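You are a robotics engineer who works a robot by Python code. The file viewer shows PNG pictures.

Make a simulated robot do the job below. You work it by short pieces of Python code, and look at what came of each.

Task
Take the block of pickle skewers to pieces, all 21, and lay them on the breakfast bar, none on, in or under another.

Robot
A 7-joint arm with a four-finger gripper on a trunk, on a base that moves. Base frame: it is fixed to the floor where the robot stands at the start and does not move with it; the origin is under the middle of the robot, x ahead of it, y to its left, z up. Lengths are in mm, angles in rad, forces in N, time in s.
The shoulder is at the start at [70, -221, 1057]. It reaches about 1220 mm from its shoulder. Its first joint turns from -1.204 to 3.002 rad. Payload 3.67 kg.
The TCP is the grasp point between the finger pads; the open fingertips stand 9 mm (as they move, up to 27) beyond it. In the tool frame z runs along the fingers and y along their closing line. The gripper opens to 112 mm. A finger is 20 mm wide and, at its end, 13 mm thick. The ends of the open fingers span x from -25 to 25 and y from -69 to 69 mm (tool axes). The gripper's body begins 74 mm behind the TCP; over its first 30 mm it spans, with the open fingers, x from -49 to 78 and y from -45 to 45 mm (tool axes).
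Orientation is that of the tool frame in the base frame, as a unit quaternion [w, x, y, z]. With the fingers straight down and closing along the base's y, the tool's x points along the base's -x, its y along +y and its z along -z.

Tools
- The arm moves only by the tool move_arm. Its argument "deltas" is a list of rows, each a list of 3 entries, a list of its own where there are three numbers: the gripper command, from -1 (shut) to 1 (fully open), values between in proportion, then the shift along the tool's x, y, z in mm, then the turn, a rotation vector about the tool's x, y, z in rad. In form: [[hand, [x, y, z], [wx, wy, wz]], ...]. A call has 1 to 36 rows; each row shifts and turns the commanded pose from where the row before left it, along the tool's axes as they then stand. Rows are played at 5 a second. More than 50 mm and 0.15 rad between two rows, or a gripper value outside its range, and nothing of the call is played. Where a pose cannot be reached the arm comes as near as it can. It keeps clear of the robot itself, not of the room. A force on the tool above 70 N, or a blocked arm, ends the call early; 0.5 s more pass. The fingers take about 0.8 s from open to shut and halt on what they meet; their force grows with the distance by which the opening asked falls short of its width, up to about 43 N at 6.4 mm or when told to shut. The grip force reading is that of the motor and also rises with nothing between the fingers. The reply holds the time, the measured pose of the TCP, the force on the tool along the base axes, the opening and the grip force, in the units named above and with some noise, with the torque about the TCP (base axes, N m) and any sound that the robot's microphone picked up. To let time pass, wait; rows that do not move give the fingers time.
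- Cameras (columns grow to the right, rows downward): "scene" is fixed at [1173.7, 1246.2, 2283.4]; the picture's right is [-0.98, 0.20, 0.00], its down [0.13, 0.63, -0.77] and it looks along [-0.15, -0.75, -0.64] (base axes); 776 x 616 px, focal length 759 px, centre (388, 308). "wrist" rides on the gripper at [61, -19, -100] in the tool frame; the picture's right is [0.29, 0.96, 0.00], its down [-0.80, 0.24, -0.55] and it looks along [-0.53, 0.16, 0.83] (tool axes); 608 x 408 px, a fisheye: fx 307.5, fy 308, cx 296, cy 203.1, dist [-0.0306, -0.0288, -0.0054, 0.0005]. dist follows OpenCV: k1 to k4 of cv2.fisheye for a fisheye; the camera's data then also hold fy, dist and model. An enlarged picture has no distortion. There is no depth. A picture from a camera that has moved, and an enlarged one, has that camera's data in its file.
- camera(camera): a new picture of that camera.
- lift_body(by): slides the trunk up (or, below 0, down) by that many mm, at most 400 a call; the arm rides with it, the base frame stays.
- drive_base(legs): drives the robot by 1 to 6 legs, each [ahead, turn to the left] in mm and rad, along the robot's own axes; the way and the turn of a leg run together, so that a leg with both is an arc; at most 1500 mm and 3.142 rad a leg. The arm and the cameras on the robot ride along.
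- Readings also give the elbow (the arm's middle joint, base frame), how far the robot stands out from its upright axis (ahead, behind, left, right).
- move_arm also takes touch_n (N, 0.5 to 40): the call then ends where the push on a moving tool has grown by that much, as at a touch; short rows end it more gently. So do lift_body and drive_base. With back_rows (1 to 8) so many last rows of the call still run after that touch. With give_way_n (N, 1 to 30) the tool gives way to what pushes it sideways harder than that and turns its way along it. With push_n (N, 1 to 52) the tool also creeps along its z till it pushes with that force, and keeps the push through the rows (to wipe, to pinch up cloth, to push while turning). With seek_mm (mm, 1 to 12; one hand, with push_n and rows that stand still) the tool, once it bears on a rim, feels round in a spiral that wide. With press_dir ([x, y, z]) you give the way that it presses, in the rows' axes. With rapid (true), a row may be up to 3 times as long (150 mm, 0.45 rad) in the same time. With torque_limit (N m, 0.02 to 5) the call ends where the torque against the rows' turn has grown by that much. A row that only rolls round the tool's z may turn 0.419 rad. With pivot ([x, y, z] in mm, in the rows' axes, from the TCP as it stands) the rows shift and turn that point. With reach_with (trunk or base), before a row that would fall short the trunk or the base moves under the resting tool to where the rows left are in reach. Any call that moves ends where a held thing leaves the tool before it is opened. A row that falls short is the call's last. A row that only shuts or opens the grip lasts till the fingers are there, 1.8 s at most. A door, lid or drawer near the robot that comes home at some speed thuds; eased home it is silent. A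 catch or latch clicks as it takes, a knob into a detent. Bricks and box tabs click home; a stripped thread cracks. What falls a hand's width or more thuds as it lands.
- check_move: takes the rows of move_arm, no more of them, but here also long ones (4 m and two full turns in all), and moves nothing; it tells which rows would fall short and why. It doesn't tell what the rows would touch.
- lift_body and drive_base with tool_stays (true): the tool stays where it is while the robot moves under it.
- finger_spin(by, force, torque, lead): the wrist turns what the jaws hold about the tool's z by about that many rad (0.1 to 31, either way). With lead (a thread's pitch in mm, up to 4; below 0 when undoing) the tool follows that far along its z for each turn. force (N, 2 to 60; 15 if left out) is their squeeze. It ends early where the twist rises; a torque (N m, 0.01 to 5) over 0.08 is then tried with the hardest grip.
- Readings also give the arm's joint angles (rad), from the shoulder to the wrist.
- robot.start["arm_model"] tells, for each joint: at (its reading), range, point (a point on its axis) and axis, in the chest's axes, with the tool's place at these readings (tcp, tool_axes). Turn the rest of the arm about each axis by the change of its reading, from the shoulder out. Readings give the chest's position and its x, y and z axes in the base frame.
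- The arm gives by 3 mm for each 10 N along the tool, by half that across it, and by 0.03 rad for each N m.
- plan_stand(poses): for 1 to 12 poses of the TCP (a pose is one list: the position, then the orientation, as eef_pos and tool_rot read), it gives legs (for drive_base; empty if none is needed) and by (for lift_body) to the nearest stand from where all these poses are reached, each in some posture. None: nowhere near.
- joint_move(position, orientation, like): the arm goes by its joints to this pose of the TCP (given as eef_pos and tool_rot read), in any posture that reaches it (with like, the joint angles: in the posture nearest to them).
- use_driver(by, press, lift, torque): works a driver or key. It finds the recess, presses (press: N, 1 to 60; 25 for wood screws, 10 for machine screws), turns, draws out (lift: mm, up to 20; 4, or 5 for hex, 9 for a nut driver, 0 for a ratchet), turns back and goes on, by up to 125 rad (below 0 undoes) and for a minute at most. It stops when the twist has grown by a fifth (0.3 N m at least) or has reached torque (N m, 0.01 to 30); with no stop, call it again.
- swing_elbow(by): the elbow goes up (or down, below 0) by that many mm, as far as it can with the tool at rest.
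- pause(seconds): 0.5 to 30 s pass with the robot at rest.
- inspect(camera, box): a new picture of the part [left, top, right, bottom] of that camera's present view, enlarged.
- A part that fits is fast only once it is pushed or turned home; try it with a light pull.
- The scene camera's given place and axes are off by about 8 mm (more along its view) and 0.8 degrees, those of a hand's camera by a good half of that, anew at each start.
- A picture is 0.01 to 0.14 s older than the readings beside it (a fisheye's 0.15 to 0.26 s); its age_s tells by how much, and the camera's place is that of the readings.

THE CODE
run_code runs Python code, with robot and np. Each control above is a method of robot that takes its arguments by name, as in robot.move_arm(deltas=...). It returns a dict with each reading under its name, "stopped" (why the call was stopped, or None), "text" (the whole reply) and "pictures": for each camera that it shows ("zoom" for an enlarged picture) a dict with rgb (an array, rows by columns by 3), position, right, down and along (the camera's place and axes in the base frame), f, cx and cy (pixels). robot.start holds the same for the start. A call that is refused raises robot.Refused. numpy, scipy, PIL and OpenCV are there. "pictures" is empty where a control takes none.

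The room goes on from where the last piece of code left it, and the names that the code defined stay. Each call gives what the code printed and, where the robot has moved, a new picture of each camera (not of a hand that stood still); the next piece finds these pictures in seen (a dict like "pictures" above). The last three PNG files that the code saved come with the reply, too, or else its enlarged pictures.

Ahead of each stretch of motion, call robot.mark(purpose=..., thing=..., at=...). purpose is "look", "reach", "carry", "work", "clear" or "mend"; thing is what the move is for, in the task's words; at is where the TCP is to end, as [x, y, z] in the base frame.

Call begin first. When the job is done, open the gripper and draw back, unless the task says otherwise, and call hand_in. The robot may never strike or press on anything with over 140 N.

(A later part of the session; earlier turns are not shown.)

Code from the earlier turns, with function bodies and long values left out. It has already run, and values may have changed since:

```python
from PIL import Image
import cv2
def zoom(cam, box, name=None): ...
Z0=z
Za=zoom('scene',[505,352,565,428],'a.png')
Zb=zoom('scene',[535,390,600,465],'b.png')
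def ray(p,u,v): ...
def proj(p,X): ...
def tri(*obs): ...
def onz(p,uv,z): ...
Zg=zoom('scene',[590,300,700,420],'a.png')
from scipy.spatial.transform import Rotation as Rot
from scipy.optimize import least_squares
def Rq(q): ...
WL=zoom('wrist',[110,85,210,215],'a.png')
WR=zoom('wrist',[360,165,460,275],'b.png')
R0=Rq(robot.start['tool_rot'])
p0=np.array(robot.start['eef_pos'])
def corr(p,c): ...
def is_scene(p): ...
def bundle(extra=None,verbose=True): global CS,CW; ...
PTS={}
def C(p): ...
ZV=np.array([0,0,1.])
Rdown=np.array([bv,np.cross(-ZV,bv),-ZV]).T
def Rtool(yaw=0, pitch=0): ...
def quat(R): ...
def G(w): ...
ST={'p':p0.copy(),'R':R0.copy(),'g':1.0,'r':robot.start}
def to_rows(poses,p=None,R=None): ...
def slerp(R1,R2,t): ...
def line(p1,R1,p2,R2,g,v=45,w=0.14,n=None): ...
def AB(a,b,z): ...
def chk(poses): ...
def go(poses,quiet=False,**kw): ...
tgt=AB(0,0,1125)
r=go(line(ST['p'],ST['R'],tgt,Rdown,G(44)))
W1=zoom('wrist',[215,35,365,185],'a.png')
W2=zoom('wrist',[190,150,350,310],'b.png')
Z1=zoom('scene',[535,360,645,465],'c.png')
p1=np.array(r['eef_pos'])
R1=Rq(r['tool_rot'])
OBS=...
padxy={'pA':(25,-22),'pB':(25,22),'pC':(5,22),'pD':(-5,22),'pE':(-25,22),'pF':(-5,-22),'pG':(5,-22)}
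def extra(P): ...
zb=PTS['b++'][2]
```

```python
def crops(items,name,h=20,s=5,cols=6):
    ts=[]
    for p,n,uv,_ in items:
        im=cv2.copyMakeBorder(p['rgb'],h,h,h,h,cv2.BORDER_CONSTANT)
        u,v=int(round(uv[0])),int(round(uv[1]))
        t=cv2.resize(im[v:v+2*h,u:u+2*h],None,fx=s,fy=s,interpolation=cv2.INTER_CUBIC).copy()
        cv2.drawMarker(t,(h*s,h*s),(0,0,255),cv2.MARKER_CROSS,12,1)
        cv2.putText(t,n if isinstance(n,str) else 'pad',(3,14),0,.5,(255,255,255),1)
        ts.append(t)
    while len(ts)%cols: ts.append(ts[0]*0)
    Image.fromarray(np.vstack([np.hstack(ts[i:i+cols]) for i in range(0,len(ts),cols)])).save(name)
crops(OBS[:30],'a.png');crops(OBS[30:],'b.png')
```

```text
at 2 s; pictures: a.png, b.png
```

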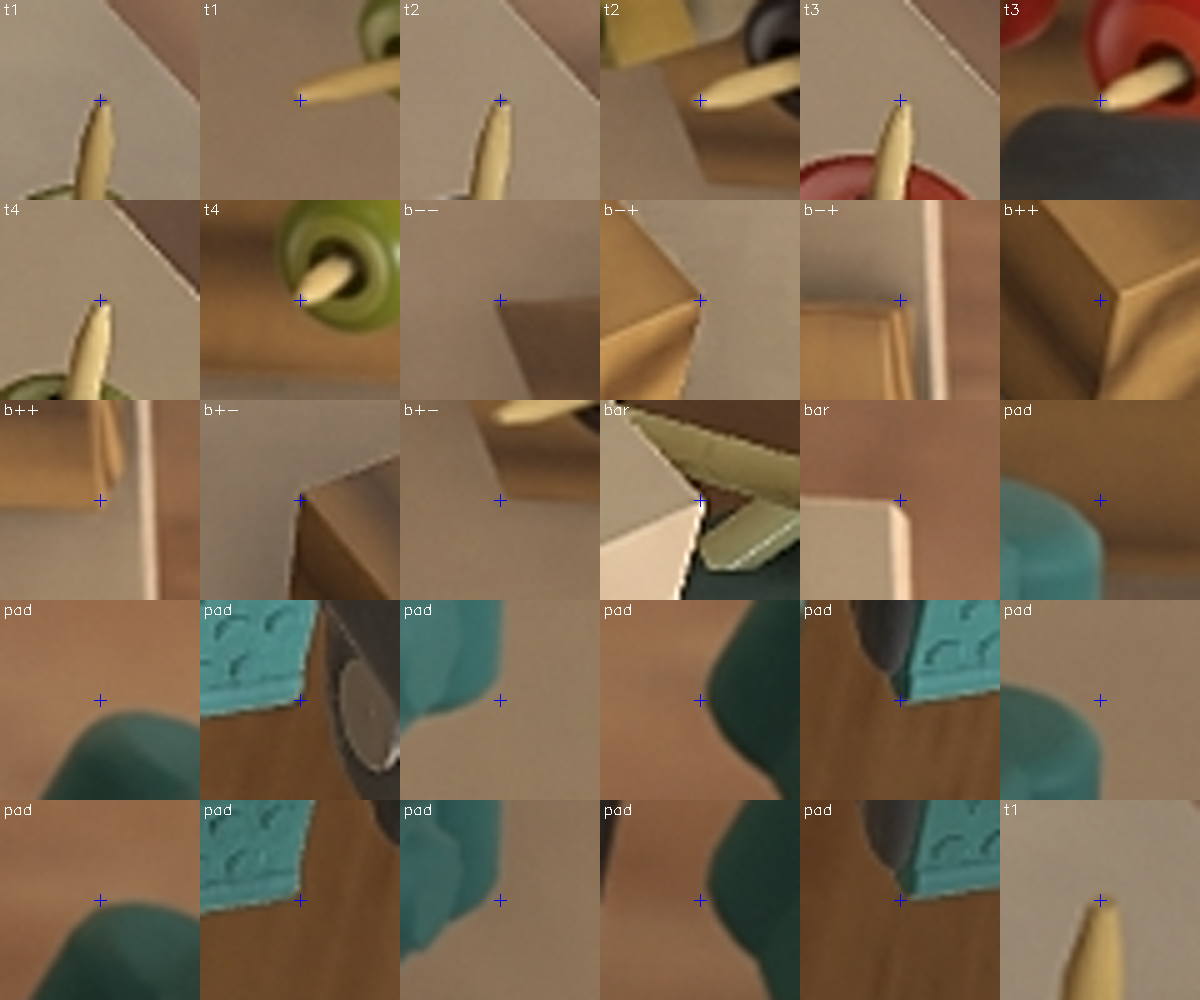

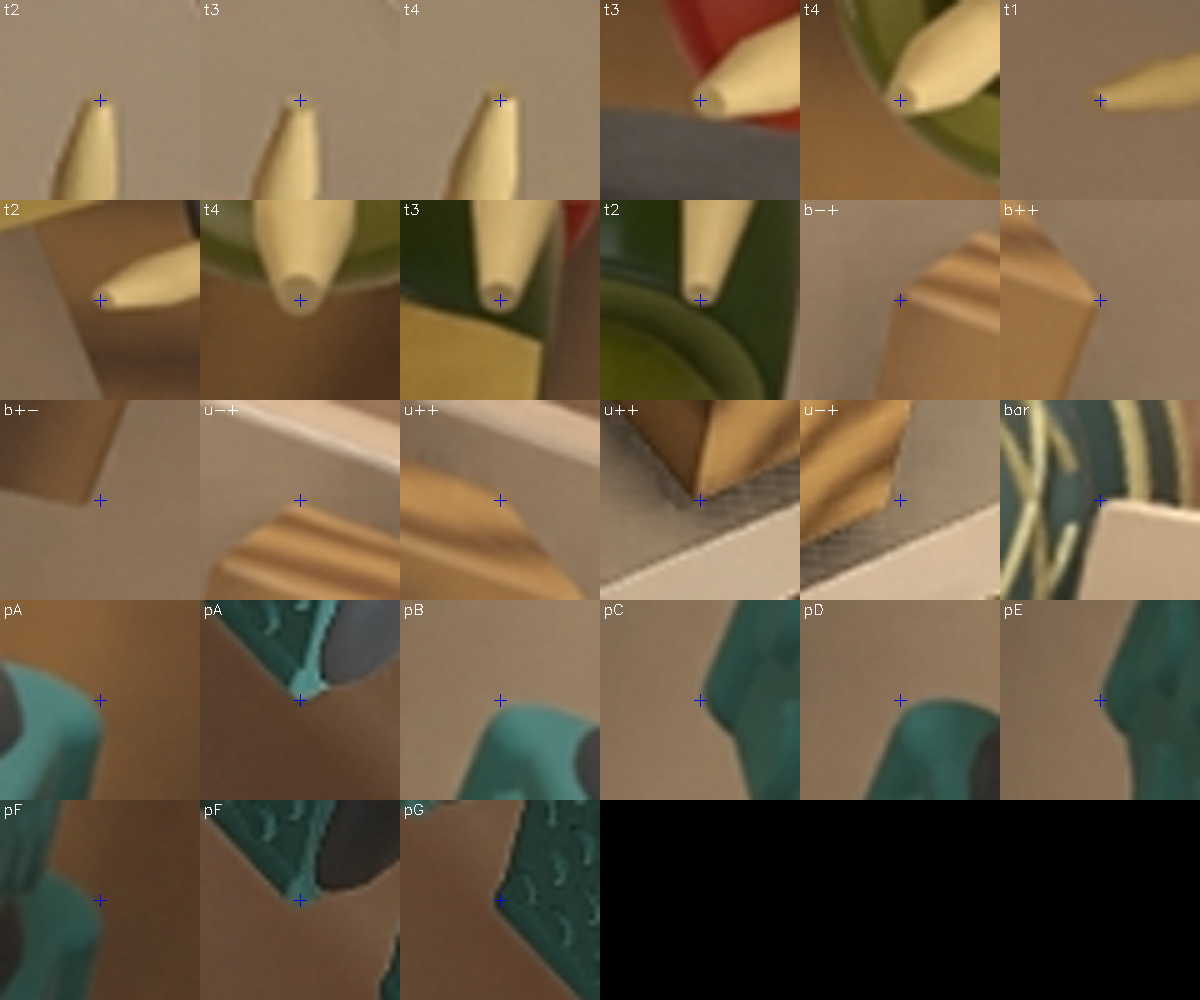

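```python
fix={9:(586,482),10:(567.5,322.5),11:(446.5,542),12:(573,434),16:(572,210)}
for i,uv in fix.items(): OBS[i]=(OBS[i][0],OBS[i][1],uv,OBS[i][3])
WO=[o for o in OBS if isinstance(o[1],str) and not o[1].startswith('p')]
WO=[(p,n,(316.5,457) if (p is W2 and n=='b+-') else ((577,521) if (p is Z0 and n=='u-+') else uv),s) for p,n,uv,s in WO]
# pad obs: (pic, pose idx, x, side, uv, sigma)
POSES=[(p0,R0,112.2,9),(p1,R1,43.9,25)]
PO=[]
for x,a,b,c in zip((25,5,-5,-25),((360,137),(353,334),(349,409),(344,564)),((341,63),(229,248),(180,328),(88,480)),((293,301),(245,308),(220,313),(170,320))):
    PO+=[(WL,0,x,-1,a,.3),(WR,0,x,1,b,.3),(Zg,0,x,-1,c,.6)]
for p,n,uv,s in OBS:
    if isinstance(n,str) and n.startswith('p'): PO.append((p,1,padxy[n][0],np.sign(padxy[n][1]),uv,.6 if is_scene(p) else .3))
def pose_of(p):
    d=[np.linalg.norm(P[0]+P[1]@[61,-19,-100]-p['position']) for P in POSES]; return int(np.argmin(d))
def bundle2(sp=1.0,sr=0.003,sw=1.5,sf=1e-4):
    names=sorted({o[1] for o in WO}); npz=len(POSES); k0=14+8*npz
    x0=np.concatenate([np.zeros(k0)]+[PTS.get(n,np.array([600,150,1000.])) for n in names])
    def cam(p,x):
        if is_scene(p):
            return corr(p,x[6:12])
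        i=pose_of(p); d=x[14+8*i:22+8*i]; q=corr(p,x[:6]); D=Rot.from_rotvec(d[3:6]).as_matrix()
        q['position']=POSES[i][0]+d[:3]+D@(q['position']-POSES[i][0])
        for k in ('right','down','along'): q[k]=D@q[k]
        q['f']=p['f']*(1+x[12]); q['fy']=p.get('fy',p['f'])*(1+x[12])
        return q
    def res(x,full=False):
        P={n:x[k0+3*i:k0+3+3*i] for i,n in enumerate(names)}
        r=[x[:3]/4.5,x[3:6]/0.008,x[6:9]/np.array([8,8,14]),x[9:12]/0.014,[x[12]/sf,x[13]/.3]];e=[]
        for i in range(npz):
            d=x[14+8*i:22+8*i]; r+=[d[:3]/sp,d[3:6]/sr,[d[6]/sw,d[7]/(1 if i==0 else 3)]]
        for p,n,uv,s in WO:
            o,d=ray(cam(p,x),*uv);X=P[n];v=(X-o)-d*((X-o)@d); r.append(v/s); e.append(np.linalg.norm(v))
        for p,i,px,sd,uv,s in PO:
            dd=x[14+8*i:22+8*i];pp,RR,w,zt=POSES[i]
            X=pp+dd[:3]+Rot.from_rotvec(dd[3:6]).as_matrix()@RR@[px,sd*(w/2+dd[6])+x[13],zt+dd[7]]
            o,d=ray(cam(p,x),*uv);v=(X-o)-d*((X-o)@d); r.append(v/s); e.append(np.linalg.norm(v))
        r.append(np.array([P['t%d'%i][2]-P['t4'][2] for i in (1,2,3)])/0.3)
        r.append(np.array([P[k][2]-P['b++'][2] for k in ('b--','b-+','b+-')])/0.3)
        r.append([(P['u++'][2]-P['bar'][2])/.3,(P['u-+'][2]-P['bar'][2])/.3]+list((P['u++']-P['b++'])[:2]/.3)+list((P['u-+']-P['b-+'])[:2]/.3))
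        if full: return P,e
        return np.concatenate(r)
    s=least_squares(res,x0,x_scale='jac',max_nfev=12)
    P,e=res(s.x,True);x=s.x
    print('cost',s.cost,'wrist',x[:3],x[3:6]*1000,'scene',x[6:9],x[9:12]*1000,'f',round(x[12],4),round(x[13],2))
    for i in range(npz): d=x[14+8*i:22+8*i];print(' pose',d[:3],d[3:6]*1000,d[6:])
    print({n:P[n].round(1).tolist() for n in names});print(np.array(e))
    return P,x
A=bundle2(); B=bundle2(sf=0.02); Cc=bundle2(sp=3,sr=0.008)
```

```text
cost 80.5756060448312 wrist [ 7.6  1.  -4.6] [ 2.7 -3.7  0.9] scene [-10.5   6.  -14.7] [ 6.7 -3.  11.6] f 0.0 -0.14
 pose [ 0.3 -1.  -0.4] [ 1.3  0.1 -4.4] [-0.1  0.2]
 pose [-0.5  0.9  0.4] [-1.4 -1.6  5.8] [-0.3 -1.2]
{'b++': [606.3, 295.8, 944.2], 'b+-': [671.4, 34.2, 944.2], 'b-+': [519.5, 274.3, 944.2], 'b--': [584.6, 13.2, 944.2], 'bar': [443.6, 259.6, 912.1], 't1': [620.0, 59.1, 1073.0], 't2': [603.8, 123.2, 1073.0], 't3': [587.8, 187.1, 1073.0], 't4': [572.0, 251.5, 1073.0], 'u++': [606.2, 295.8, 912.2], 'u-+': [519.5, 274.4, 912.1]}
[0.2 0.6 0.2 0.5 0.4 0.2 0.4 0.3 0.  0.4 1.8 0.2 0.7 0.7 1.9 1.  1.2 0.1 0.2 0.1 0.2 0.1 0.2 0.2 0.4 0.2 0.2 0.4 0.1 0.2 0.8 0.6 0.3 0.7 0.2 1.3 0.9
 0.7 0.2 0.8 0.8 0.3 0.9 0.9 0.2 0.7 0.8 0.2 1.2 0.3 0.7 0.7 0.9 0.8 1.4 0.6 0.5]
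cost 76.02222018941828 wrist [ 8.1  1.4 -7.3] [ 5.9 -6.7  0.5] scene [-7.4  1.4 -9. ] [ 4.  -3.8 13.9] f 0.0195 -0.14
 pose [ 0.2 -1.1 -0.7] [-0.   1.2 -4.3] [0.  0.3]
 pose [-0.4  1.   0.7] [-2.  -1.8  5.5] [-0.3 -1. ]
{'b++': [606.3, 295.0, 943.4], 'b+-': [671.0, 34.8, 943.3], 'b-+': [519.8, 273.7, 943.4], 'b--': [585.0, 13.5, 943.4], 'bar': [444.4, 258.9, 911.2], 't1': [619.8, 59.7, 1072.7], 't2': [603.7, 123.6, 1072.7], 't3': [587.8, 187.3, 1072.7], 't4': [572.1, 251.4, 1072.7], 'u++': [606.2, 295.0, 911.2], 'u-+': [519.8, 273.8, 911.2]}
[0.1 0.5 0.3 0.4 0.5 0.3 0.5 0.4 0.  0.3 1.2 0.2 1.2 0.4 2.1 0.8 1.1 0.  0.1 0.1 0.2 0.1 0.3 0.1 0.3 0.3 0.1 0.3 0.1 0.2 1.3 0.4 0.5 0.8 0.2 0.5 0.9
 0.8 0.3 0.7 0.7 0.2 0.8 0.8 0.3 0.8 0.6 0.1 1.2 0.4 0.7 0.7 0.9 0.8 1.3 0.5 0.3]
cost 73.79572253606213 wrist [ 7.9  1.5 -4.5] [ 5.6 -5.6  0.9] scene [-9.7  6.9 -9.1] [ 6.5 -2.6  9.2] f 0.0 -0.06
 pose [-0.1 -1.7 -0.5] [ 6.  -3.5 -3.4] [-0.2  0.2]
 pose [-1.4  1.   1. ] [-1.8 -6.3 12.4] [-0.3 -1.2]
{'b++': [605.5, 296.4, 946.0], 'b+-': [671.0, 36.3, 946.0], 'b-+': [519.1, 274.6, 946.0], 'b--': [584.1, 15.3, 946.0], 'bar': [443.5, 259.9, 914.0], 't1': [619.4, 60.1, 1073.6], 't2': [603.3, 124.0, 1073.7], 't3': [587.3, 187.6, 1073.7], 't4': [571.4, 251.6, 1073.7], 'u++': [605.4, 296.4, 914.0], 'u-+': [519.1, 274.7, 914.0]}
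[0.2 0.5 0.2 0.5 0.4 0.2 0.4 0.3 0.  0.4 1.4 0.3 0.8 0.6 1.6 0.8 0.7 0.1 0.2 0.2 0.2 0.  0.1 0.3 0.2 0.2 0.2 0.2 0.2 0.1 0.4 0.5 0.2 0.7 0.2 1.  0.9
 0.7 0.2 0.8 0.8 0.4 0.9 0.8 0.3 0.7 0.7 0.1 1.2 0.4 0.7 0.7 0.9 0.8 1.4 0.5 0.3]
at 2 s; pictures: none, as the robot has not moved
```

```python
PO0=list(PO)
for xi,xo in ((4.5,24.5),(4,24.5),(4.25,24.75)):
    PO=[(p,i,np.sign(x)*(xo if abs(x)>10 else xi),sd,uv,s) for p,i,x,sd,uv,s in PO0]
    A=bundle2(sp=.5,sr=.002)
    if (xi,xo)==(4.5,24.5): best=A
PTS.update(best[0]);CW=best[1][:6];CS=best[1][6:12]
def zat(p,uv,xy):
    o,d=ray(C(p),*uv); t=((xy[:2]-o[:2])@d[:2])/(d[:2]@d[:2]); X=o+t*d
    return X[2],t
# left / right silhouette extremes (widest place) of each bite
ext={4:[(Zb,(427,287),(509,287)),(Zb,(404,342),(508,346)),(Zb,(399,394),(492,400)),(Zb,(390,440),(480,448))],
     3:[(Zb,(270,113),(373,118)),(Zb,(266,169),(356,174)),(Zb,(262,222),(339,228)),(Zb,(241,268),(342,284))],
     2:[(Za,(408,280),(483,284)),(Za,(389,326),(486,342)),(Za,(388,382),(470,388)),(Za,(374,423),(468,428))],
     1:[(Za,(279,130),(351,134)),(Za,(268,184),(348,190)),(Za,(255,218),(348,236)),(Za,(253,277),(335,282))]}
for k,v in ext.items():
    T=PTS['t%d'%k]
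    for p,a,b in v:
        z,t=zat(p,(np.array(a)+b)/2,T); print(k,round(z,1),round(np.linalg.norm(ray(p,*a)[1]-ray(p,*b)[1])*t,1))
print('tops',[round(zat(p,uv,PTS[n])[0],1) for p,uv,n in ((Zb,(473,256),'t4'),(Zb,(326,92),'t3'),(Za,(450,252),'t2'),(Za,(319,101),'t1'))])
```

```text
cost 89.8407588071524 wrist [ 7.5  1.1 -2.7] [ 4.1 -5.2  1.4] scene [-4.8  3.2 -9.2] [ 5.3 -5.2 14.7] f 0.0 -0.32
 pose [ 0.2 -0.8 -0.3] [ 0.1  1.1 -3.5] [-1.   0.1]
 pose [-0.2  0.8  0.3] [-1.8 -1.4  3.7] [-0.6 -1.6]
{'b++': [606.4, 294.8, 943.5], 'b+-': [670.9, 33.8, 943.4], 'b-+': [519.9, 273.6, 943.5], 'b--': [584.7, 12.6, 943.5], 'bar': [444.1, 259.1, 911.4], 't1': [619.8, 59.6, 1072.9], 't2': [603.6, 123.5, 1072.8], 't3': [587.7, 187.3, 1072.8], 't4': [572.1, 251.3, 1072.9], 'u++': [606.3, 294.8, 911.5], 'u-+': [519.9, 273.7, 911.4]}
[0.2 0.6 0.3 0.4 0.5 0.1 0.4 0.5 0.  0.4 2.  0.3 0.9 0.7 2.3 1.2 1.7 0.1 0.1 0.2 0.3 0.2 0.3 0.1 0.6 0.4 0.3 0.7 0.2 0.3 1.2 0.6 0.3 0.7 0.2 1.4 1.
 0.7 0.1 0.8 0.9 0.5 0.7 0.7 0.6 0.8 0.7 0.7 1.1 0.9 0.6 0.6 1.  0.8 1.3 0.6 1. ]
cost 106.52402361718083 wrist [ 7.6  1.1 -2.3] [ 4.  -5.8  1.9] scene [-4.   3.  -6.7] [ 5.1 -5.2 15.3] f 0.0 -0.34
 pose [ 0.2 -0.9 -0.3] [ 0.1  1.3 -3.5] [-1.1  0.2]
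 pose [-0.2  0.9  0.3] [-1.9 -1.5  3.7] [-0.7 -1.8]
{'b++': [606.3, 294.6, 943.7], 'b+-': [670.6, 34.0, 943.7], 'b-+': [520.0, 273.5, 943.7], 'b--': [584.6, 12.8, 943.7], 'bar': [444.4, 259.1, 911.7], 't1': [619.6, 59.9, 1073.0], 't2': [603.4, 123.7, 1073.0], 't3': [587.6, 187.4, 1073.0], 't4': [572.1, 251.3, 1073.0], 'u++': [606.2, 294.6, 911.8], 'u-+': [520.0, 273.6, 911.7]}
[0.1 0.6 0.4 0.4 0.5 0.1 0.4 0.5 0.  0.4 2.  0.3 1.  0.7 2.3 1.2 1.7 0.1 0.  0.2 0.2 0.2 0.3 0.1 0.6 0.4 0.4 0.7 0.2 0.3 1.2 0.6 0.4 0.7 0.2 1.3 1.
 0.7 0.1 1.  1.3 0.9 0.7 0.8 1.1 0.7 0.7 0.7 1.1 0.9 0.6 0.8 1.2 0.8 1.5 0.6 1.4]
cost 94.6197477543964 wrist [ 7.6  1.  -3.4] [ 3.3 -5.1  1.6] scene [ -6.7   4.1 -11.4] [ 5.9 -4.5 14.2] f 0.0 -0.3
 pose [ 0.2 -0.7 -0.2] [ 0.2  0.9 -3.4] [-0.7  0.2]
 pose [-0.2  0.7  0.2] [-1.5 -1.3  3.7] [-0.5 -1.6]
{'b++': [606.4, 295.0, 943.6], 'b+-': [671.0, 33.6, 943.6], 'b-+': [519.8, 273.8, 943.6], 'b--': [584.7, 12.5, 943.6], 'bar': [444.0, 259.2, 911.6], 't1': [619.8, 59.3, 1073.0], 't2': [603.6, 123.3, 1072.9], 't3': [587.7, 187.1, 1072.9], 't4': [572.1, 251.3, 1072.9], 'u++': [606.3, 295.0, 911.6], 'u-+': [519.8, 273.8, 911.6]}
[0.1 0.6 0.3 0.4 0.5 0.1 0.4 0.4 0.  0.4 2.  0.3 0.9 0.7 2.3 1.1 1.6 0.1 0.1 0.2 0.2 0.1 0.3 0.1 0.5 0.4 0.3 0.6 0.2 0.2 1.2 0.6 0.3 0.7 0.2 1.4 1.
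 0.7 0.2 0.9 1.1 0.8 0.7 0.7 0.8 0.7 0.7 0.5 1.1 0.7 0.7 0.7 1.1 0.8 1.4 0.6 1.2]
4 1043.1 20.9
4 1020.7 26.8
4 999.5 24.2
4 980.4 23.6
3 1045.6 27.2
3 1023.6 23.9
3 1002.1 20.7
3 981.4 27.5
2 1040.4 20.7
2 1019.5 27.3
2 998.6 23.0
2 981.8 26.6
1 1042.2 20.5
1 1020.0 23.0
1 1003.6 27.3
1 981.8 23.9
tops [np.float64(1055.0), np.float64(1054.8), np.float64(1052.3), np.float64(1054.6)]
at 2 s; pictures: none, as the robot has not moved
```

```python
O=PTS['t4'].copy()
bv=PTS['t4']-PTS['t1'];bv[2]=0;bv/=np.linalg.norm(bv); av=np.array([bv[1],-bv[0],0])
Rdown=np.array([bv,np.cross(-ZV,bv),-ZV]).T
def ab(X): return np.array([(X-O)@av,(X-O)@bv,X[2]])
print({k:ab(v).round(1).tolist() for k,v in PTS.items() if k[0]!='p'})
print('olive top', ab(onz(C(W1),(298,450),1055)))
tg=AB(0,0,1063)
robot.mark(purpose='reach',thing='green olive on the first skewer',at=tg.tolist())
P=[(AB(0,0,1100),Rdown,G(44)),(AB(0,0,1075),Rdown,G(44)),(tg,Rdown,G(44)),(tg,Rdown,G(16.5))]
r=go(P); print(r['text'])
W3=zoom('wrist',[215,85,365,235],'a.png')
Z3=zoom('scene',[535,380,625,465],'b.png')
```

```text
{'b++': [43.8, 33.9, 943.5], 'b+-': [43.3, -234.9, 943.4], 'b-+': [-45.3, 34.3, 943.5], 'b--': [-45.4, -234.7, 943.5], 'bar': [-122.3, 38.5, 911.4], 't1': [0.0, -197.5, 1072.9], 't2': [-0.3, -131.6, 1072.8], 't3': [-0.3, -65.9, 1072.8], 't4': [0.0, 0.0, 1072.9], 'u++': [43.7, 33.9, 911.5], 'u-+': [-45.2, 34.3, 911.4]}
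olive top [  -0.3    0.  1055. ]
t 4.2 pos [ 571.9  251.1 1062.4] err [-0.2 -0.2 -0.6] mrad [0.  0.  2.6] F [0.0, 0.4, 0.2] w 17.2 ff 2.6 stop None []
time_s: 4.2
eef_pos: [571.9, 251.1, 1062.4]
tool_rot: [0.0, 0.615, 0.789, 0.0]
contact_force: [0.0, 0.4, 0.2]
wrist_torque: [-0.02, -0.01, 0.01]
grip_width: 17.2
finger_force: 2.6
joint angles: [2.197, 0.065, 1.358, 1.669, 2.187, 1.377, -0.342]
elbow: [500.0, -219.9, 1353.6]
joints allow a turn about the tool's z of: [3.84, -2.793]
trunk travel left (down, up): [-505.0, 335.0]
robot x, y, heading: [-3.2, -1.7, -0.002]
stands out: [621.0, 280.0, 332.0, 301.0]
chest position: [0.5, -1.3, 1056.3]
chest axes: [[1.0, 0.0, -0.0002], [0.0, 1.0, 0.0002], [0.0002, -0.0002, 1.0]]
at 4 s; pictures: scene, wrist, a.png, b.png
```

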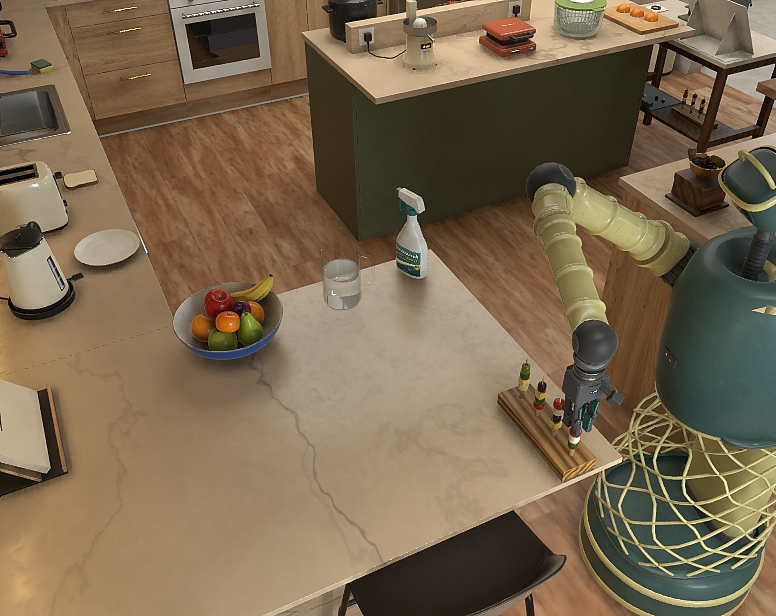

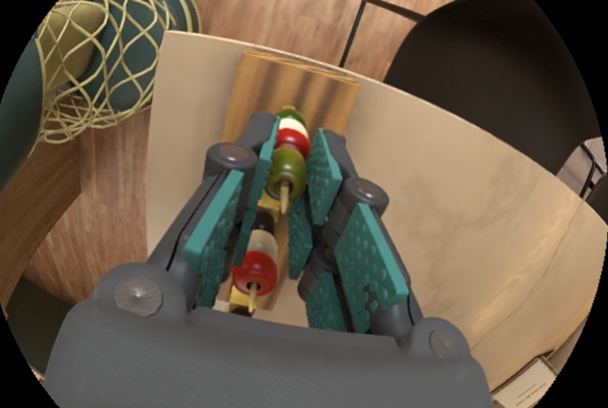

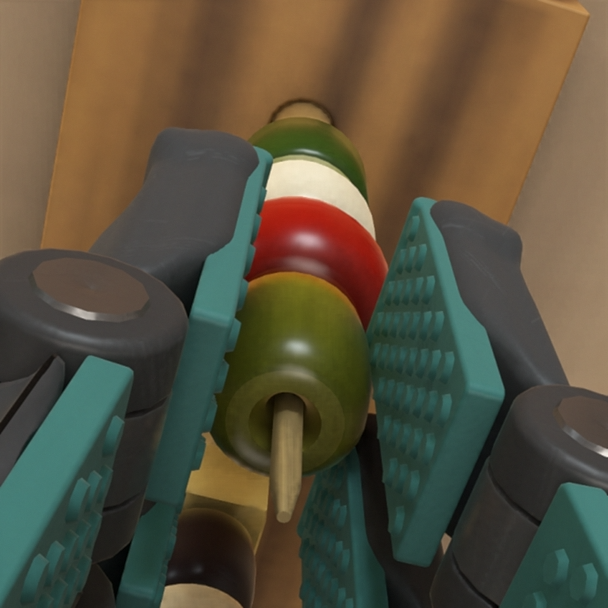

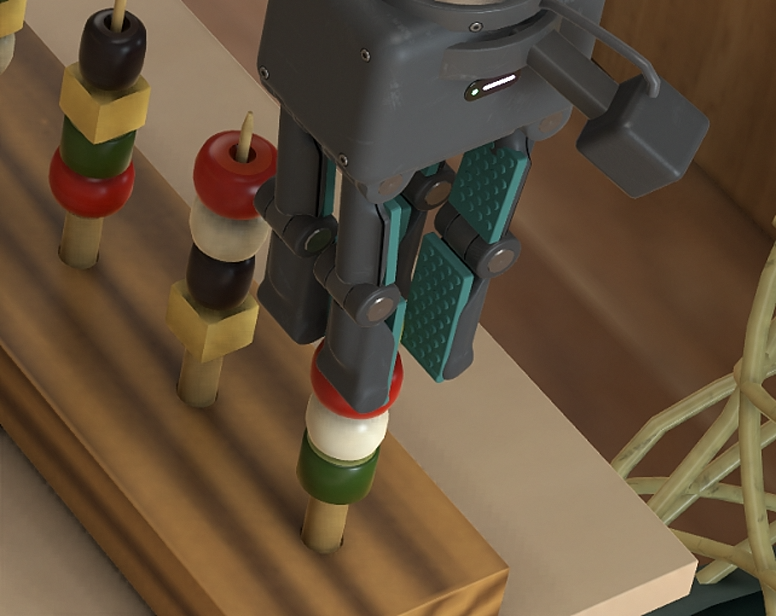

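```python
def bez(a,b,c,d,n=120):
    t=np.linspace(0,1,n)[:,None]; return (1-t)**3*a+3*(1-t)**2*t*b+3*(1-t)*t**2*c+t**3*d
def seg(a,b,n=60): return np.linspace(a,b,n)
def timed(parts,acc=600,v0=30,v1=20):
    X=np.vstack([p for p,v in parts]); V=np.concatenate([np.full(len(p),float(v)) for p,v in parts])
    keep=np.r_[True,np.linalg.norm(np.diff(X,axis=0),axis=1)>1e-6];X=X[keep];V=V[keep]
    d=np.diff(X,axis=0);ds=np.linalg.norm(d,axis=1);T=d/ds[:,None]
    k=np.linalg.norm(np.diff(T,axis=0),axis=1)/((ds[1:]+ds[:-1])/2)
    V[1:-1]=np.minimum(V[1:-1],np.maximum(60,np.sqrt(acc/np.maximum(k,1e-9))));V[0]=min(V[0],v0);V[-1]=min(V[-1],v1)
    for i in range(1,len(V)): V[i]=min(V[i],np.sqrt(V[i-1]**2+2*acc*ds[i-1]))
    for i in range(len(V)-2,-1,-1): V[i]=min(V[i],np.sqrt(V[i+1]**2+2*acc*ds[i]))
    t=np.r_[0,np.cumsum(2*ds/(V[1:]+V[:-1]))];n=int(np.ceil(t[-1]/0.2));ts=np.arange(1,n+1)*t[-1]/n
    return np.array([np.interp(ts,t,X[:,j]) for j in range(3)]).T
TIP=1073.
def arch(hi,lo,zclear,rise=30):
    # from a pose on a stick (hi) to a pose at the bar (lo)
    A=hi.copy();A[2]=zclear;B=lo+ZV*rise
    D=np.linalg.norm((B-A)[:2]); c=B.copy(); c[2]=zclear+15-np.clip((D-120)*0.4,0,70)
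    return [(seg(hi,A),130),(bez(A,A+ZV*35,c,B),230),(seg(B,lo),150)]
def rev(parts): return [(p[::-1],v) for p,v in parts[::-1]]
BAR=911.5
off=1062.5-1031
pl=AB(290,-50,BAR+off)
robot.mark(purpose='carry',thing='green olive',at=pl.tolist())
g=G(14)
X=timed(arch(ST['p'],pl+ZV*7,TIP+off+6))
print(np.array([ab(x) for x in X]))
r=go([(ST['p'],Rdown,g)]+[(x,Rdown,g) for x in X])
if not r['stopped']:
    r=go(line(ST['p'],Rdown,pl-ZV*5,Rdown,g,v=1.5),touch_n=2.0); print(r['text'])
W4=zoom('wrist',[215,85,365,235],'a.png')
u,v=proj(C(seen['scene']),pl); Z4=zoom('scene',[u-55,v-50,u+55,v+40],'b.png')
```

```text
[[   0.     0.  1079.2]
 [   0.     0.  1103.5]
 [   4.    -0.7 1116. ]
 [  30.1   -5.2 1117.7]
 [  71.2  -12.3 1110. ]
 [ 112.4  -19.4 1098.3]
 [ 152.7  -26.3 1083.8]
 [ 192.   -33.1 1066.8]
 [ 229.8  -39.6 1046.8]
 [ 264.8  -45.6 1021.9]
 [ 287.8  -49.6  991.6]
 [ 290.   -50.   964.4]
 [ 290.   -50.   950. ]]
t 7.7 pos [865.8 273.5 950. ] err [0.2 0.7 0. ] mrad [-0.3  2.8  2.6] F [0.2, 0.3, 0.3] w 16.2 ff 10.4 stop None []
t 9.8 pos [865.9 273.4 942.1] err [0.3 0.6 4.1] mrad [0.  0.  2.6] F [0.5, -0.3, 1.3] w 16.2 ff 9.9 stop stopped in row 8: the force on the tool changed by as much as was asked; the commanded pose now lies on the row's line, as far along as the tool got []
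time_s: 9.8
eef_pos: [865.9, 273.4, 942.1]
tool_rot: [0.0, 0.615, 0.789, 0.0]
contact_force: [0.5, -0.3, 1.3]
wrist_torque: [0.0, 0.02, -0.02]
grip_width: 16.2
finger_force: 9.9
joint angles: [1.859, -0.175, 1.229, 0.843, 2.044, 1.48, -0.869]
elbow: [556.8, -96.7, 1187.6]
joints allow a turn about the tool's z of: [4.014, -2.094]
trunk travel left (down, up): [-505.0, 335.0]
robot x, y, heading: [-3.2, -1.7, -0.002]
stands out: [923.0, 280.0, 354.0, 300.0]
chest position: [0.5, -1.2, 1056.5]
chest axes: [[1.0, 0.0, -0.0002], [0.0, 1.0, 0.0001], [0.0002, -0.0001, 1.0]]
stopped in row 8: the force on the tool changed by as much as was asked; the commanded pose now lies on the row's line, as far along as the tool got
at 10 s; pictures: scene, wrist, a.png, b.png
```

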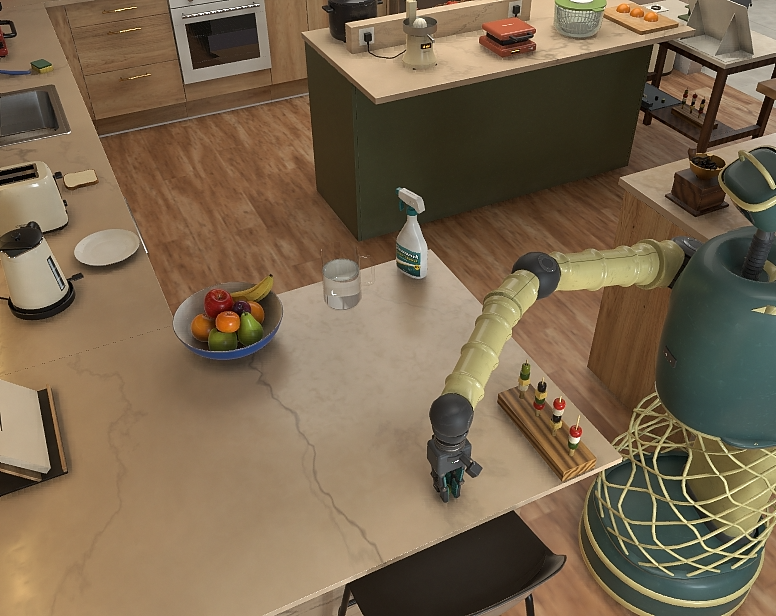

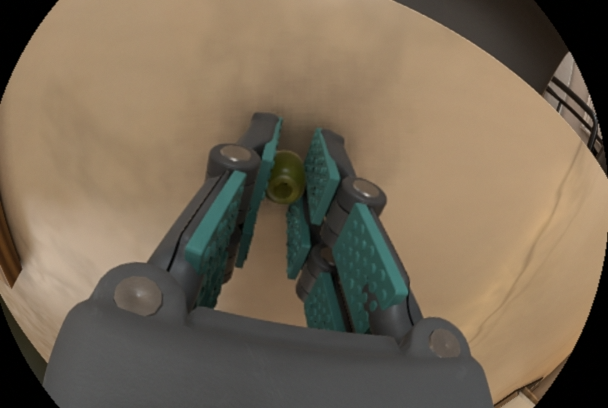

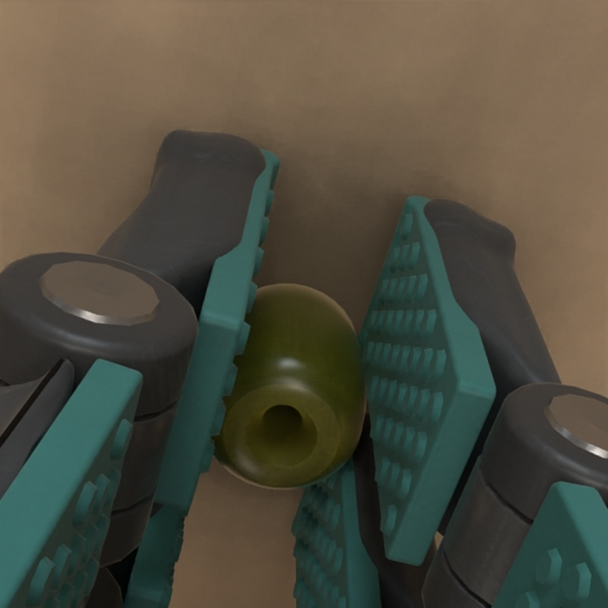

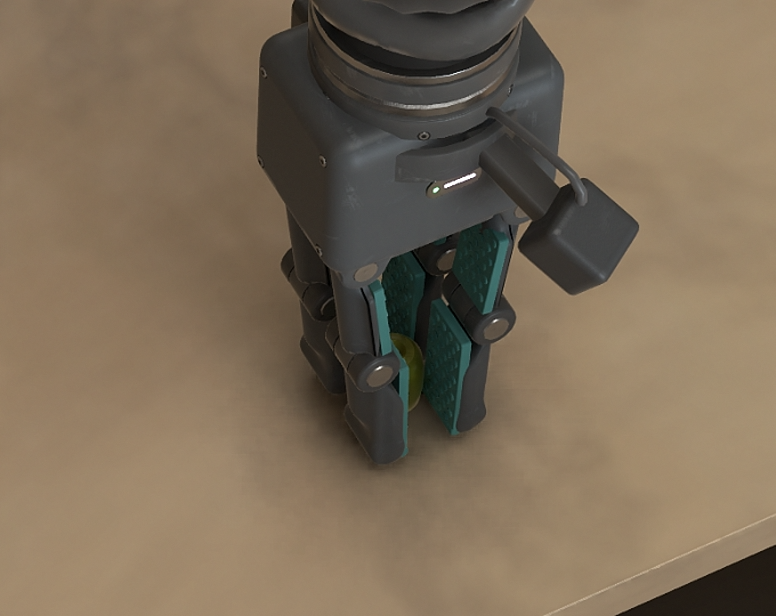

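```python
ST['p']=np.array([pl[0],pl[1],r['eef_pos'][2]]);ST['R']=Rdown
def release(name,w=42,up=30):
    p=ST['p'];R=ST['R'];g=G(w)
    robot.mark(purpose='clear',thing=name,at=(p+ZV*up).tolist())
    return go([(p,R,g),(p+ZV*up*.35,R,g),(p+ZV*up,R,g)])
def fetch(name,k,ztcp,wask,w=42):
    T=PTS['t%d'%k].copy();T[2]=ztcp
    robot.mark(purpose='reach',thing=name,at=T.tolist())
    X=timed(rev(arch(T,ST['p'],TIP+26+8,rise=1)))
    return go([(x,Rdown,G(w)) for x in X]+[(T,Rdown,G(w)),(T,Rdown,G(wask))])
r=release('green olive'); Image.fromarray(r['pictures']['wrist']['rgb']).save('c.png') if r['pictures'] else None
r=fetch('cherry tomato',4,1041.5,20.8)
W5=zoom('wrist',[215,85,365,235],'a.png')
Z5=zoom('scene',[415,370,625,520],'b.png')
```

```text
t 11.1 pos [866.2 273.6 972.1] err [0.6 0.8 0. ] mrad [1.2 1.6 2.6] F [-0.7, 0.6, 0.7] w 42.6 ff 0.0 stop None []
t 15.0 pos [ 570.3  251.1 1040.5] err [-1.8 -0.2 -1. ] mrad [-0.3  2.8  1.4] F [-0.2, -0.2, 0.0] w 23.1 ff 9.8 stop None []
at 15 s; pictures: scene, wrist, a.png, b.png
```

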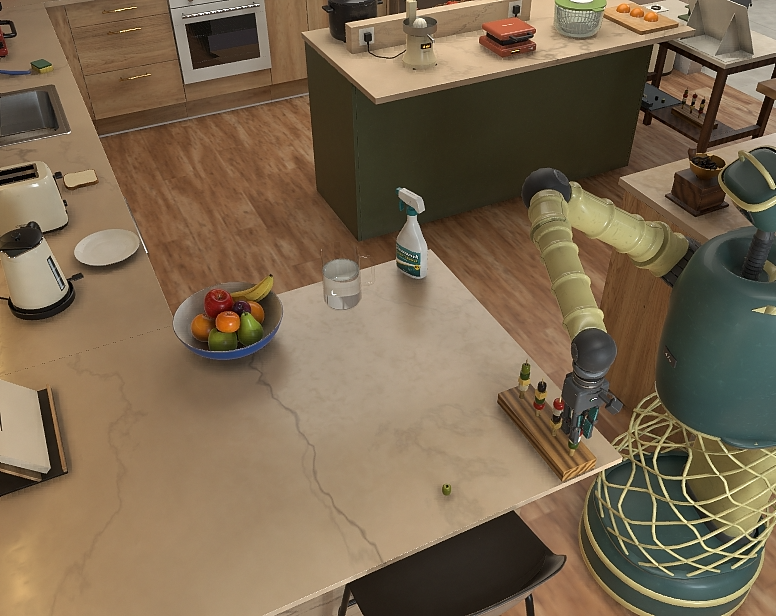

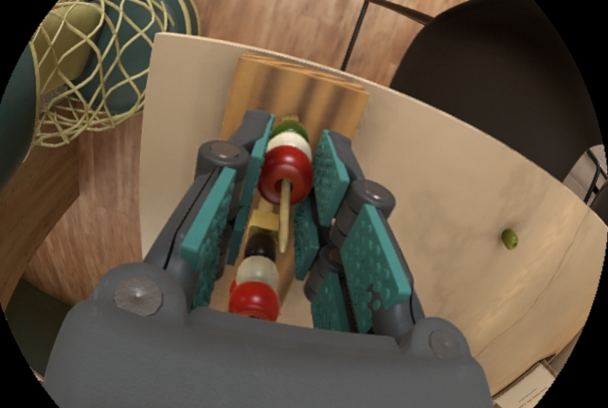

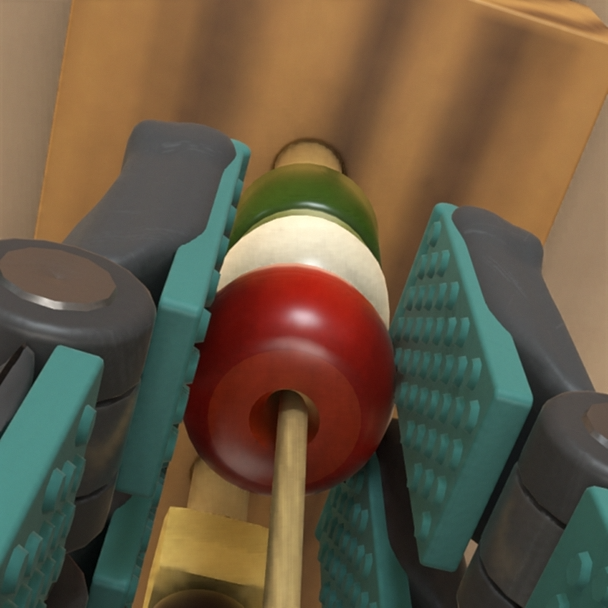

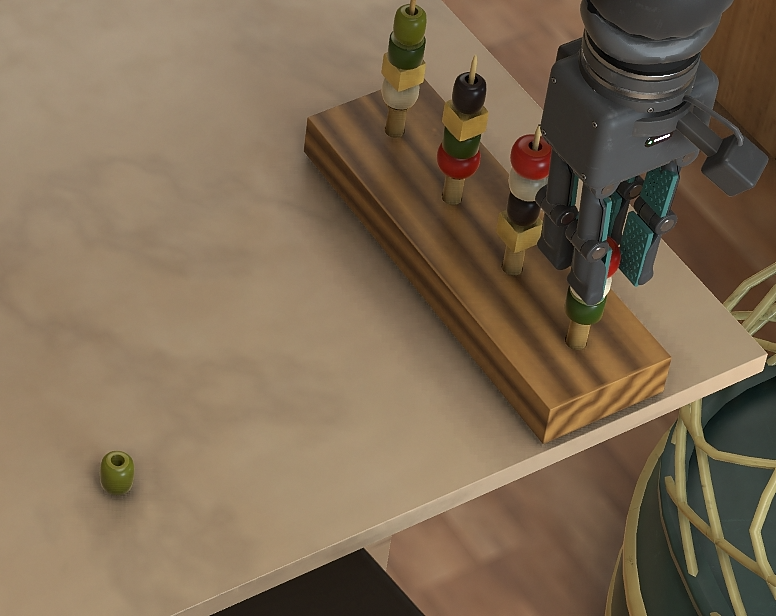

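```python
def sync(k=0.6):
    r=ST['r']; ST['p']=ST['p']+k*(np.array(r['eef_pos'])-ST['p']); ST['R']=slerp(ST['R'],Rq(r['tool_rot']),k)
PLACED=[('green olive',290,-50)]
def carry(name,k,zbot,a,b):
    r=ST['r']; assert r['finger_force']>3, 'no grip'
    off=r['eef_pos'][2]-zbot; g=ST['g']; sync()
    T=PTS['t%d'%k].copy();T[2]=ST['p'][2]
    pl=AB(a,b,BAR+off-0.3)
    robot.mark(purpose='carry',thing=name,at=pl.tolist())
    X=timed(arch(T,pl+ZV*6,TIP+off+7,rise=24)+[(seg(pl+ZV*6,pl,20),18)])
    r=go([(x,Rdown,g) for x in X]); PLACED.append((name,a,b))
    assert not r['stopped'] and r['finger_force']>3
    return r
def views():
    zoom('wrist',[205,85,375,290],'a.png'); zoom('scene',[370,350,625,520],'b.png')
r=carry('cherry tomato',4,1010,230,-50); Image.fromarray(r['pictures']['wrist']['rgb']).save('c.png') if r['pictures'] else print('nopic')
release('cherry tomato'); sync()
r=fetch('mozzarella ball',4,1021,17.3)
views()
```

```text
t 18.1 pos [807.2 259.6 941.8] err [-0.2  1.3  0.1] mrad [-0.3  2.8  1.4] F [0.0, -0.6, -0.2] w 23.1 ff 9.7 stop None []
nopic
t 19.4 pos [807.  258.8 971.4] err [-0.4  0.5 -0.3] mrad [-1.6  1.2 -0.2] F [0.3, -0.2, -1.2] w 42.1 ff 0.0 stop None []
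t 22.7 pos [ 572.2  251.7 1021.2] err [0.1 0.4 0.2] mrad [ 1.6 -1.2 -0.2] F [-0.6, 0.3, 0.5] w 20.8 ff 12.1 stop None []
at 23 s; pictures: scene, wrist, a.png, b.png
```

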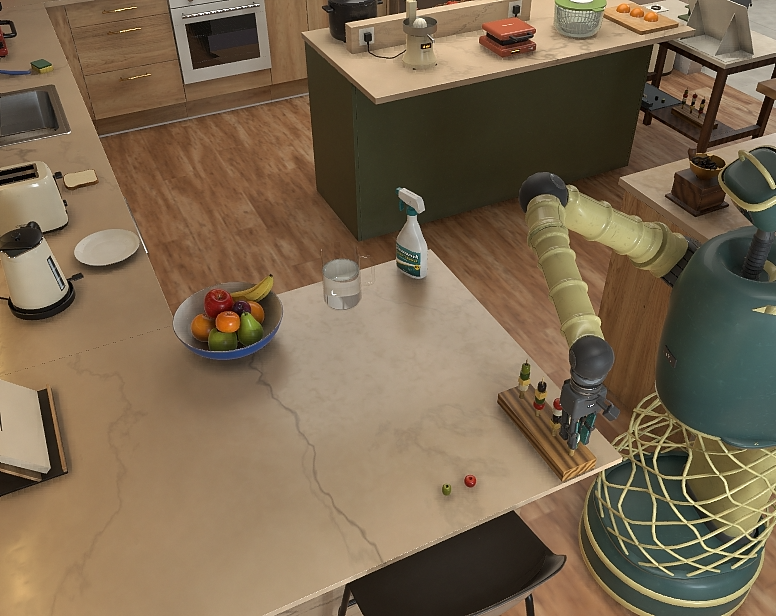

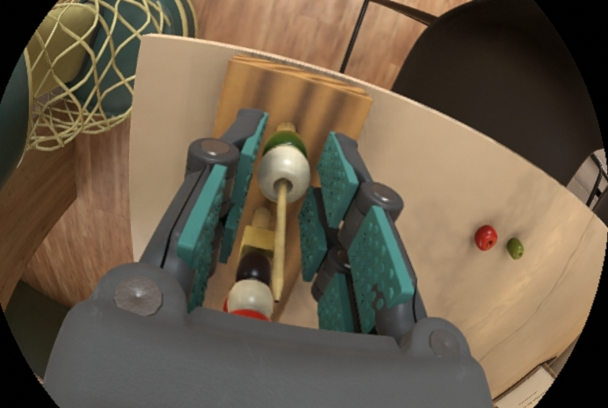

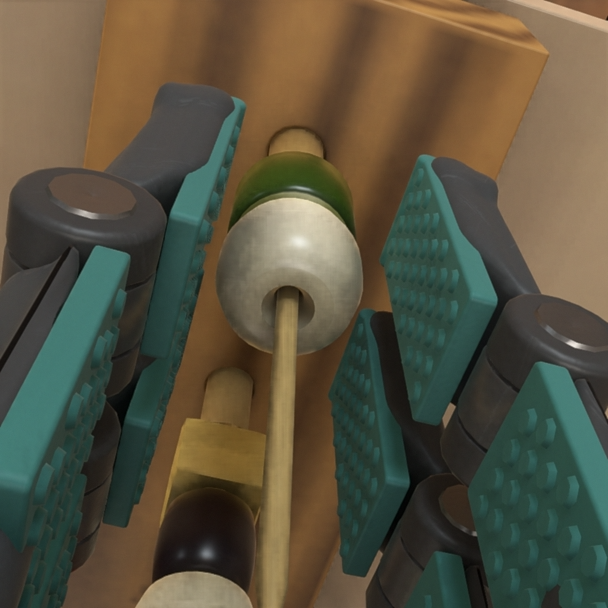

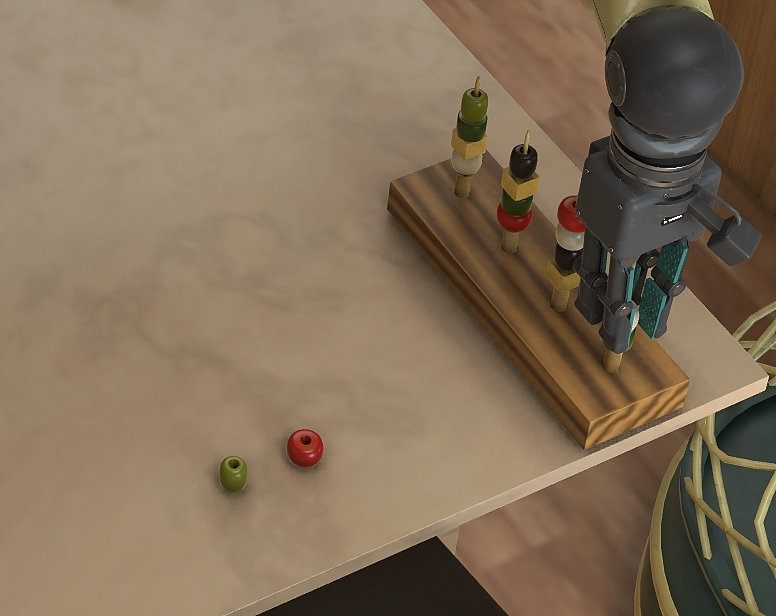

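```python
BAR=911.0
carry('mozzarella ball',4,990,170,-50)
release('mozzarella ball'); sync()
r=fetch('pickle slice',4,1005,16.8)
views()
```

```text
t 26.0 pos [750.4 242.6 941.2] err [ 1.3 -1.2 -0.7] mrad [ 1.6 -1.2 -0.2] F [-0.6, 1.2, 0.0] w 20.8 ff 16.4 stop None []
t 27.3 pos [750.2 243.2 971.6] err [ 1.1 -0.6 -0.3] mrad [ 1.6 -1.2 -0.2] F [0.1, 0.2, -0.7] w 41.5 ff 0.0 stop None []
t 30.7 pos [ 573.3  251.9 1004.7] err [ 1.2  0.6 -0.3] mrad [ 1.6 -1.2 -0.2] F [-0.8, -0.9, 0.2] w 19.1 ff 8.5 stop None []
at 31 s; pictures: scene, wrist, a.png, b.png
```

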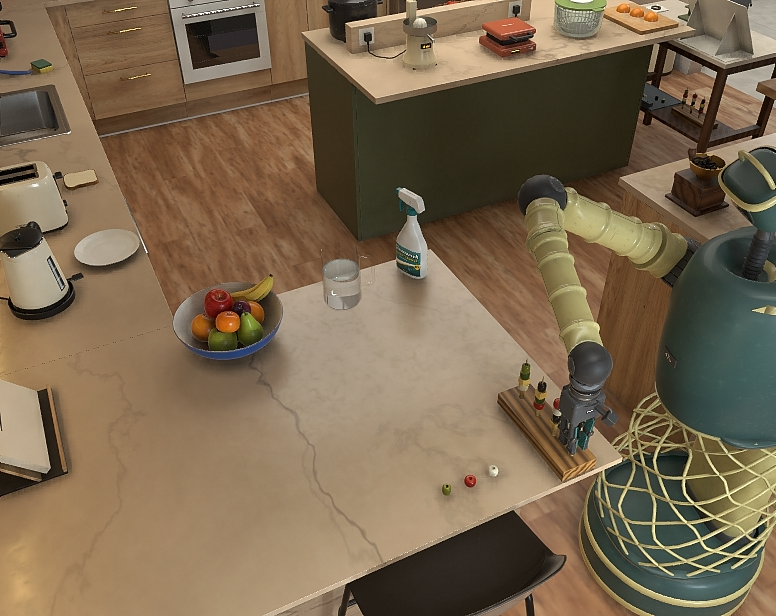

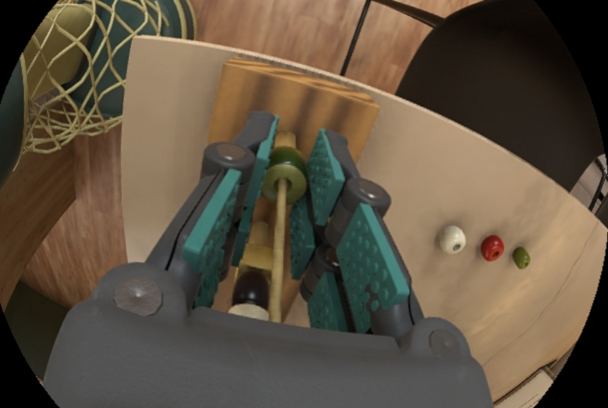

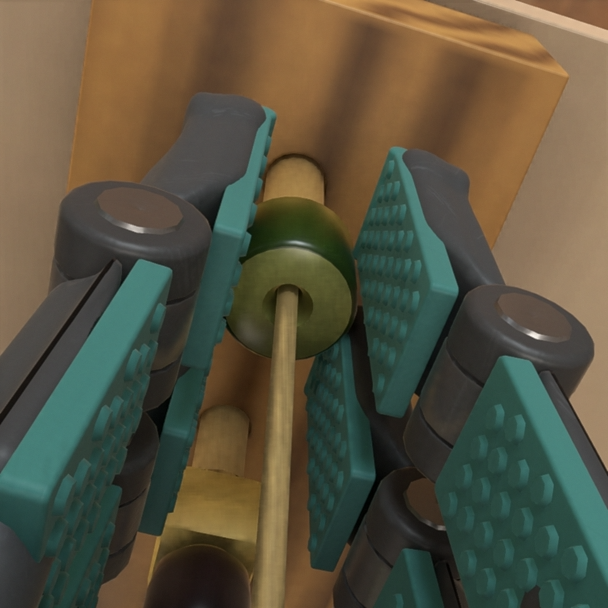

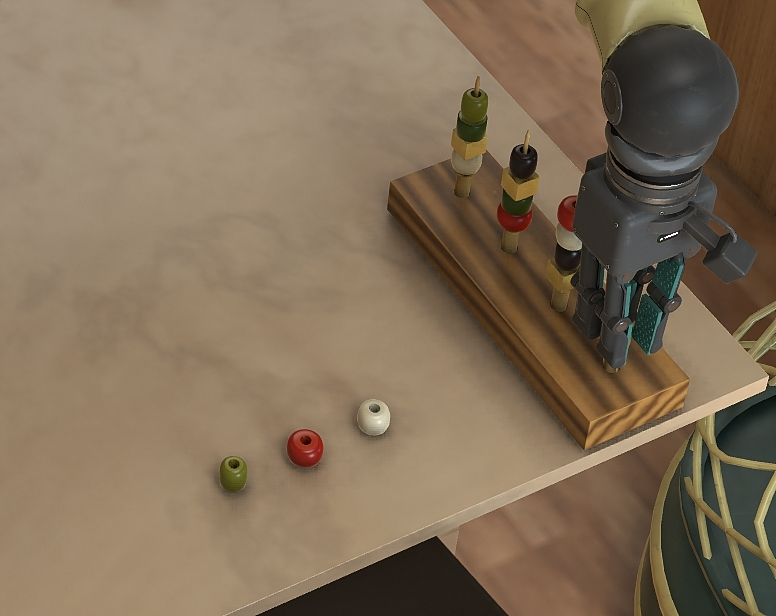

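```python
carry('pickle slice',4,971,110,-50)
release('pickle slice'); sync()
fetch('cherry tomato',3,1065.5,20.8)
carry('cherry tomato',3,1034,290,-116)
release('cherry tomato'); sync()
fetch('pearl onion',3,1044.5,17.3)
views()
```

```text
t 33.9 pos [692.  229.3 944.3] err [ 1.1 -0.1 -0.1] mrad [0.  0.  1.4] F [-0.9, 0.0, -0.9] w 19.1 ff 8.1 stop None []
t 35.2 pos [692.7 229.8 973.4] err [ 1.8  0.4 -1. ] mrad [ 2.8  0.3 -0.2] F [0.2, -0.6, -0.8] w 41.8 ff 0.1 stop None []
t 37.9 pos [ 586.   185.5 1067.2] err [-1.7 -1.8  1.7] mrad [ 2.8  0.3 -0.2] F [0.2, 1.0, 0.2] w 22.8 ff 7.5 stop None []
t 41.1 pos [880.2 209.  942.2] err [-1.3  0.2 -1.7] mrad [-7.2  0.5  1.4] F [0.1, -0.2, -0.3] w 22.8 ff 7.1 stop None []
t 42.4 pos [880.3 210.1 972.8] err [-1.2  1.3 -1.1] mrad [-7.2  0.5  1.4] F [-0.3, 0.2, -1.0] w 41.7 ff 0.1 stop None []
t 45.9 pos [ 587.8  186.2 1045.5] err [ 0.1 -1.1  1. ] mrad [ 1.2  1.6 -0.2] F [0.1, 0.3, -0.3] w 21.3 ff 14.0 stop None []
at 46 s; pictures: scene, wrist, a.png, b.png
```

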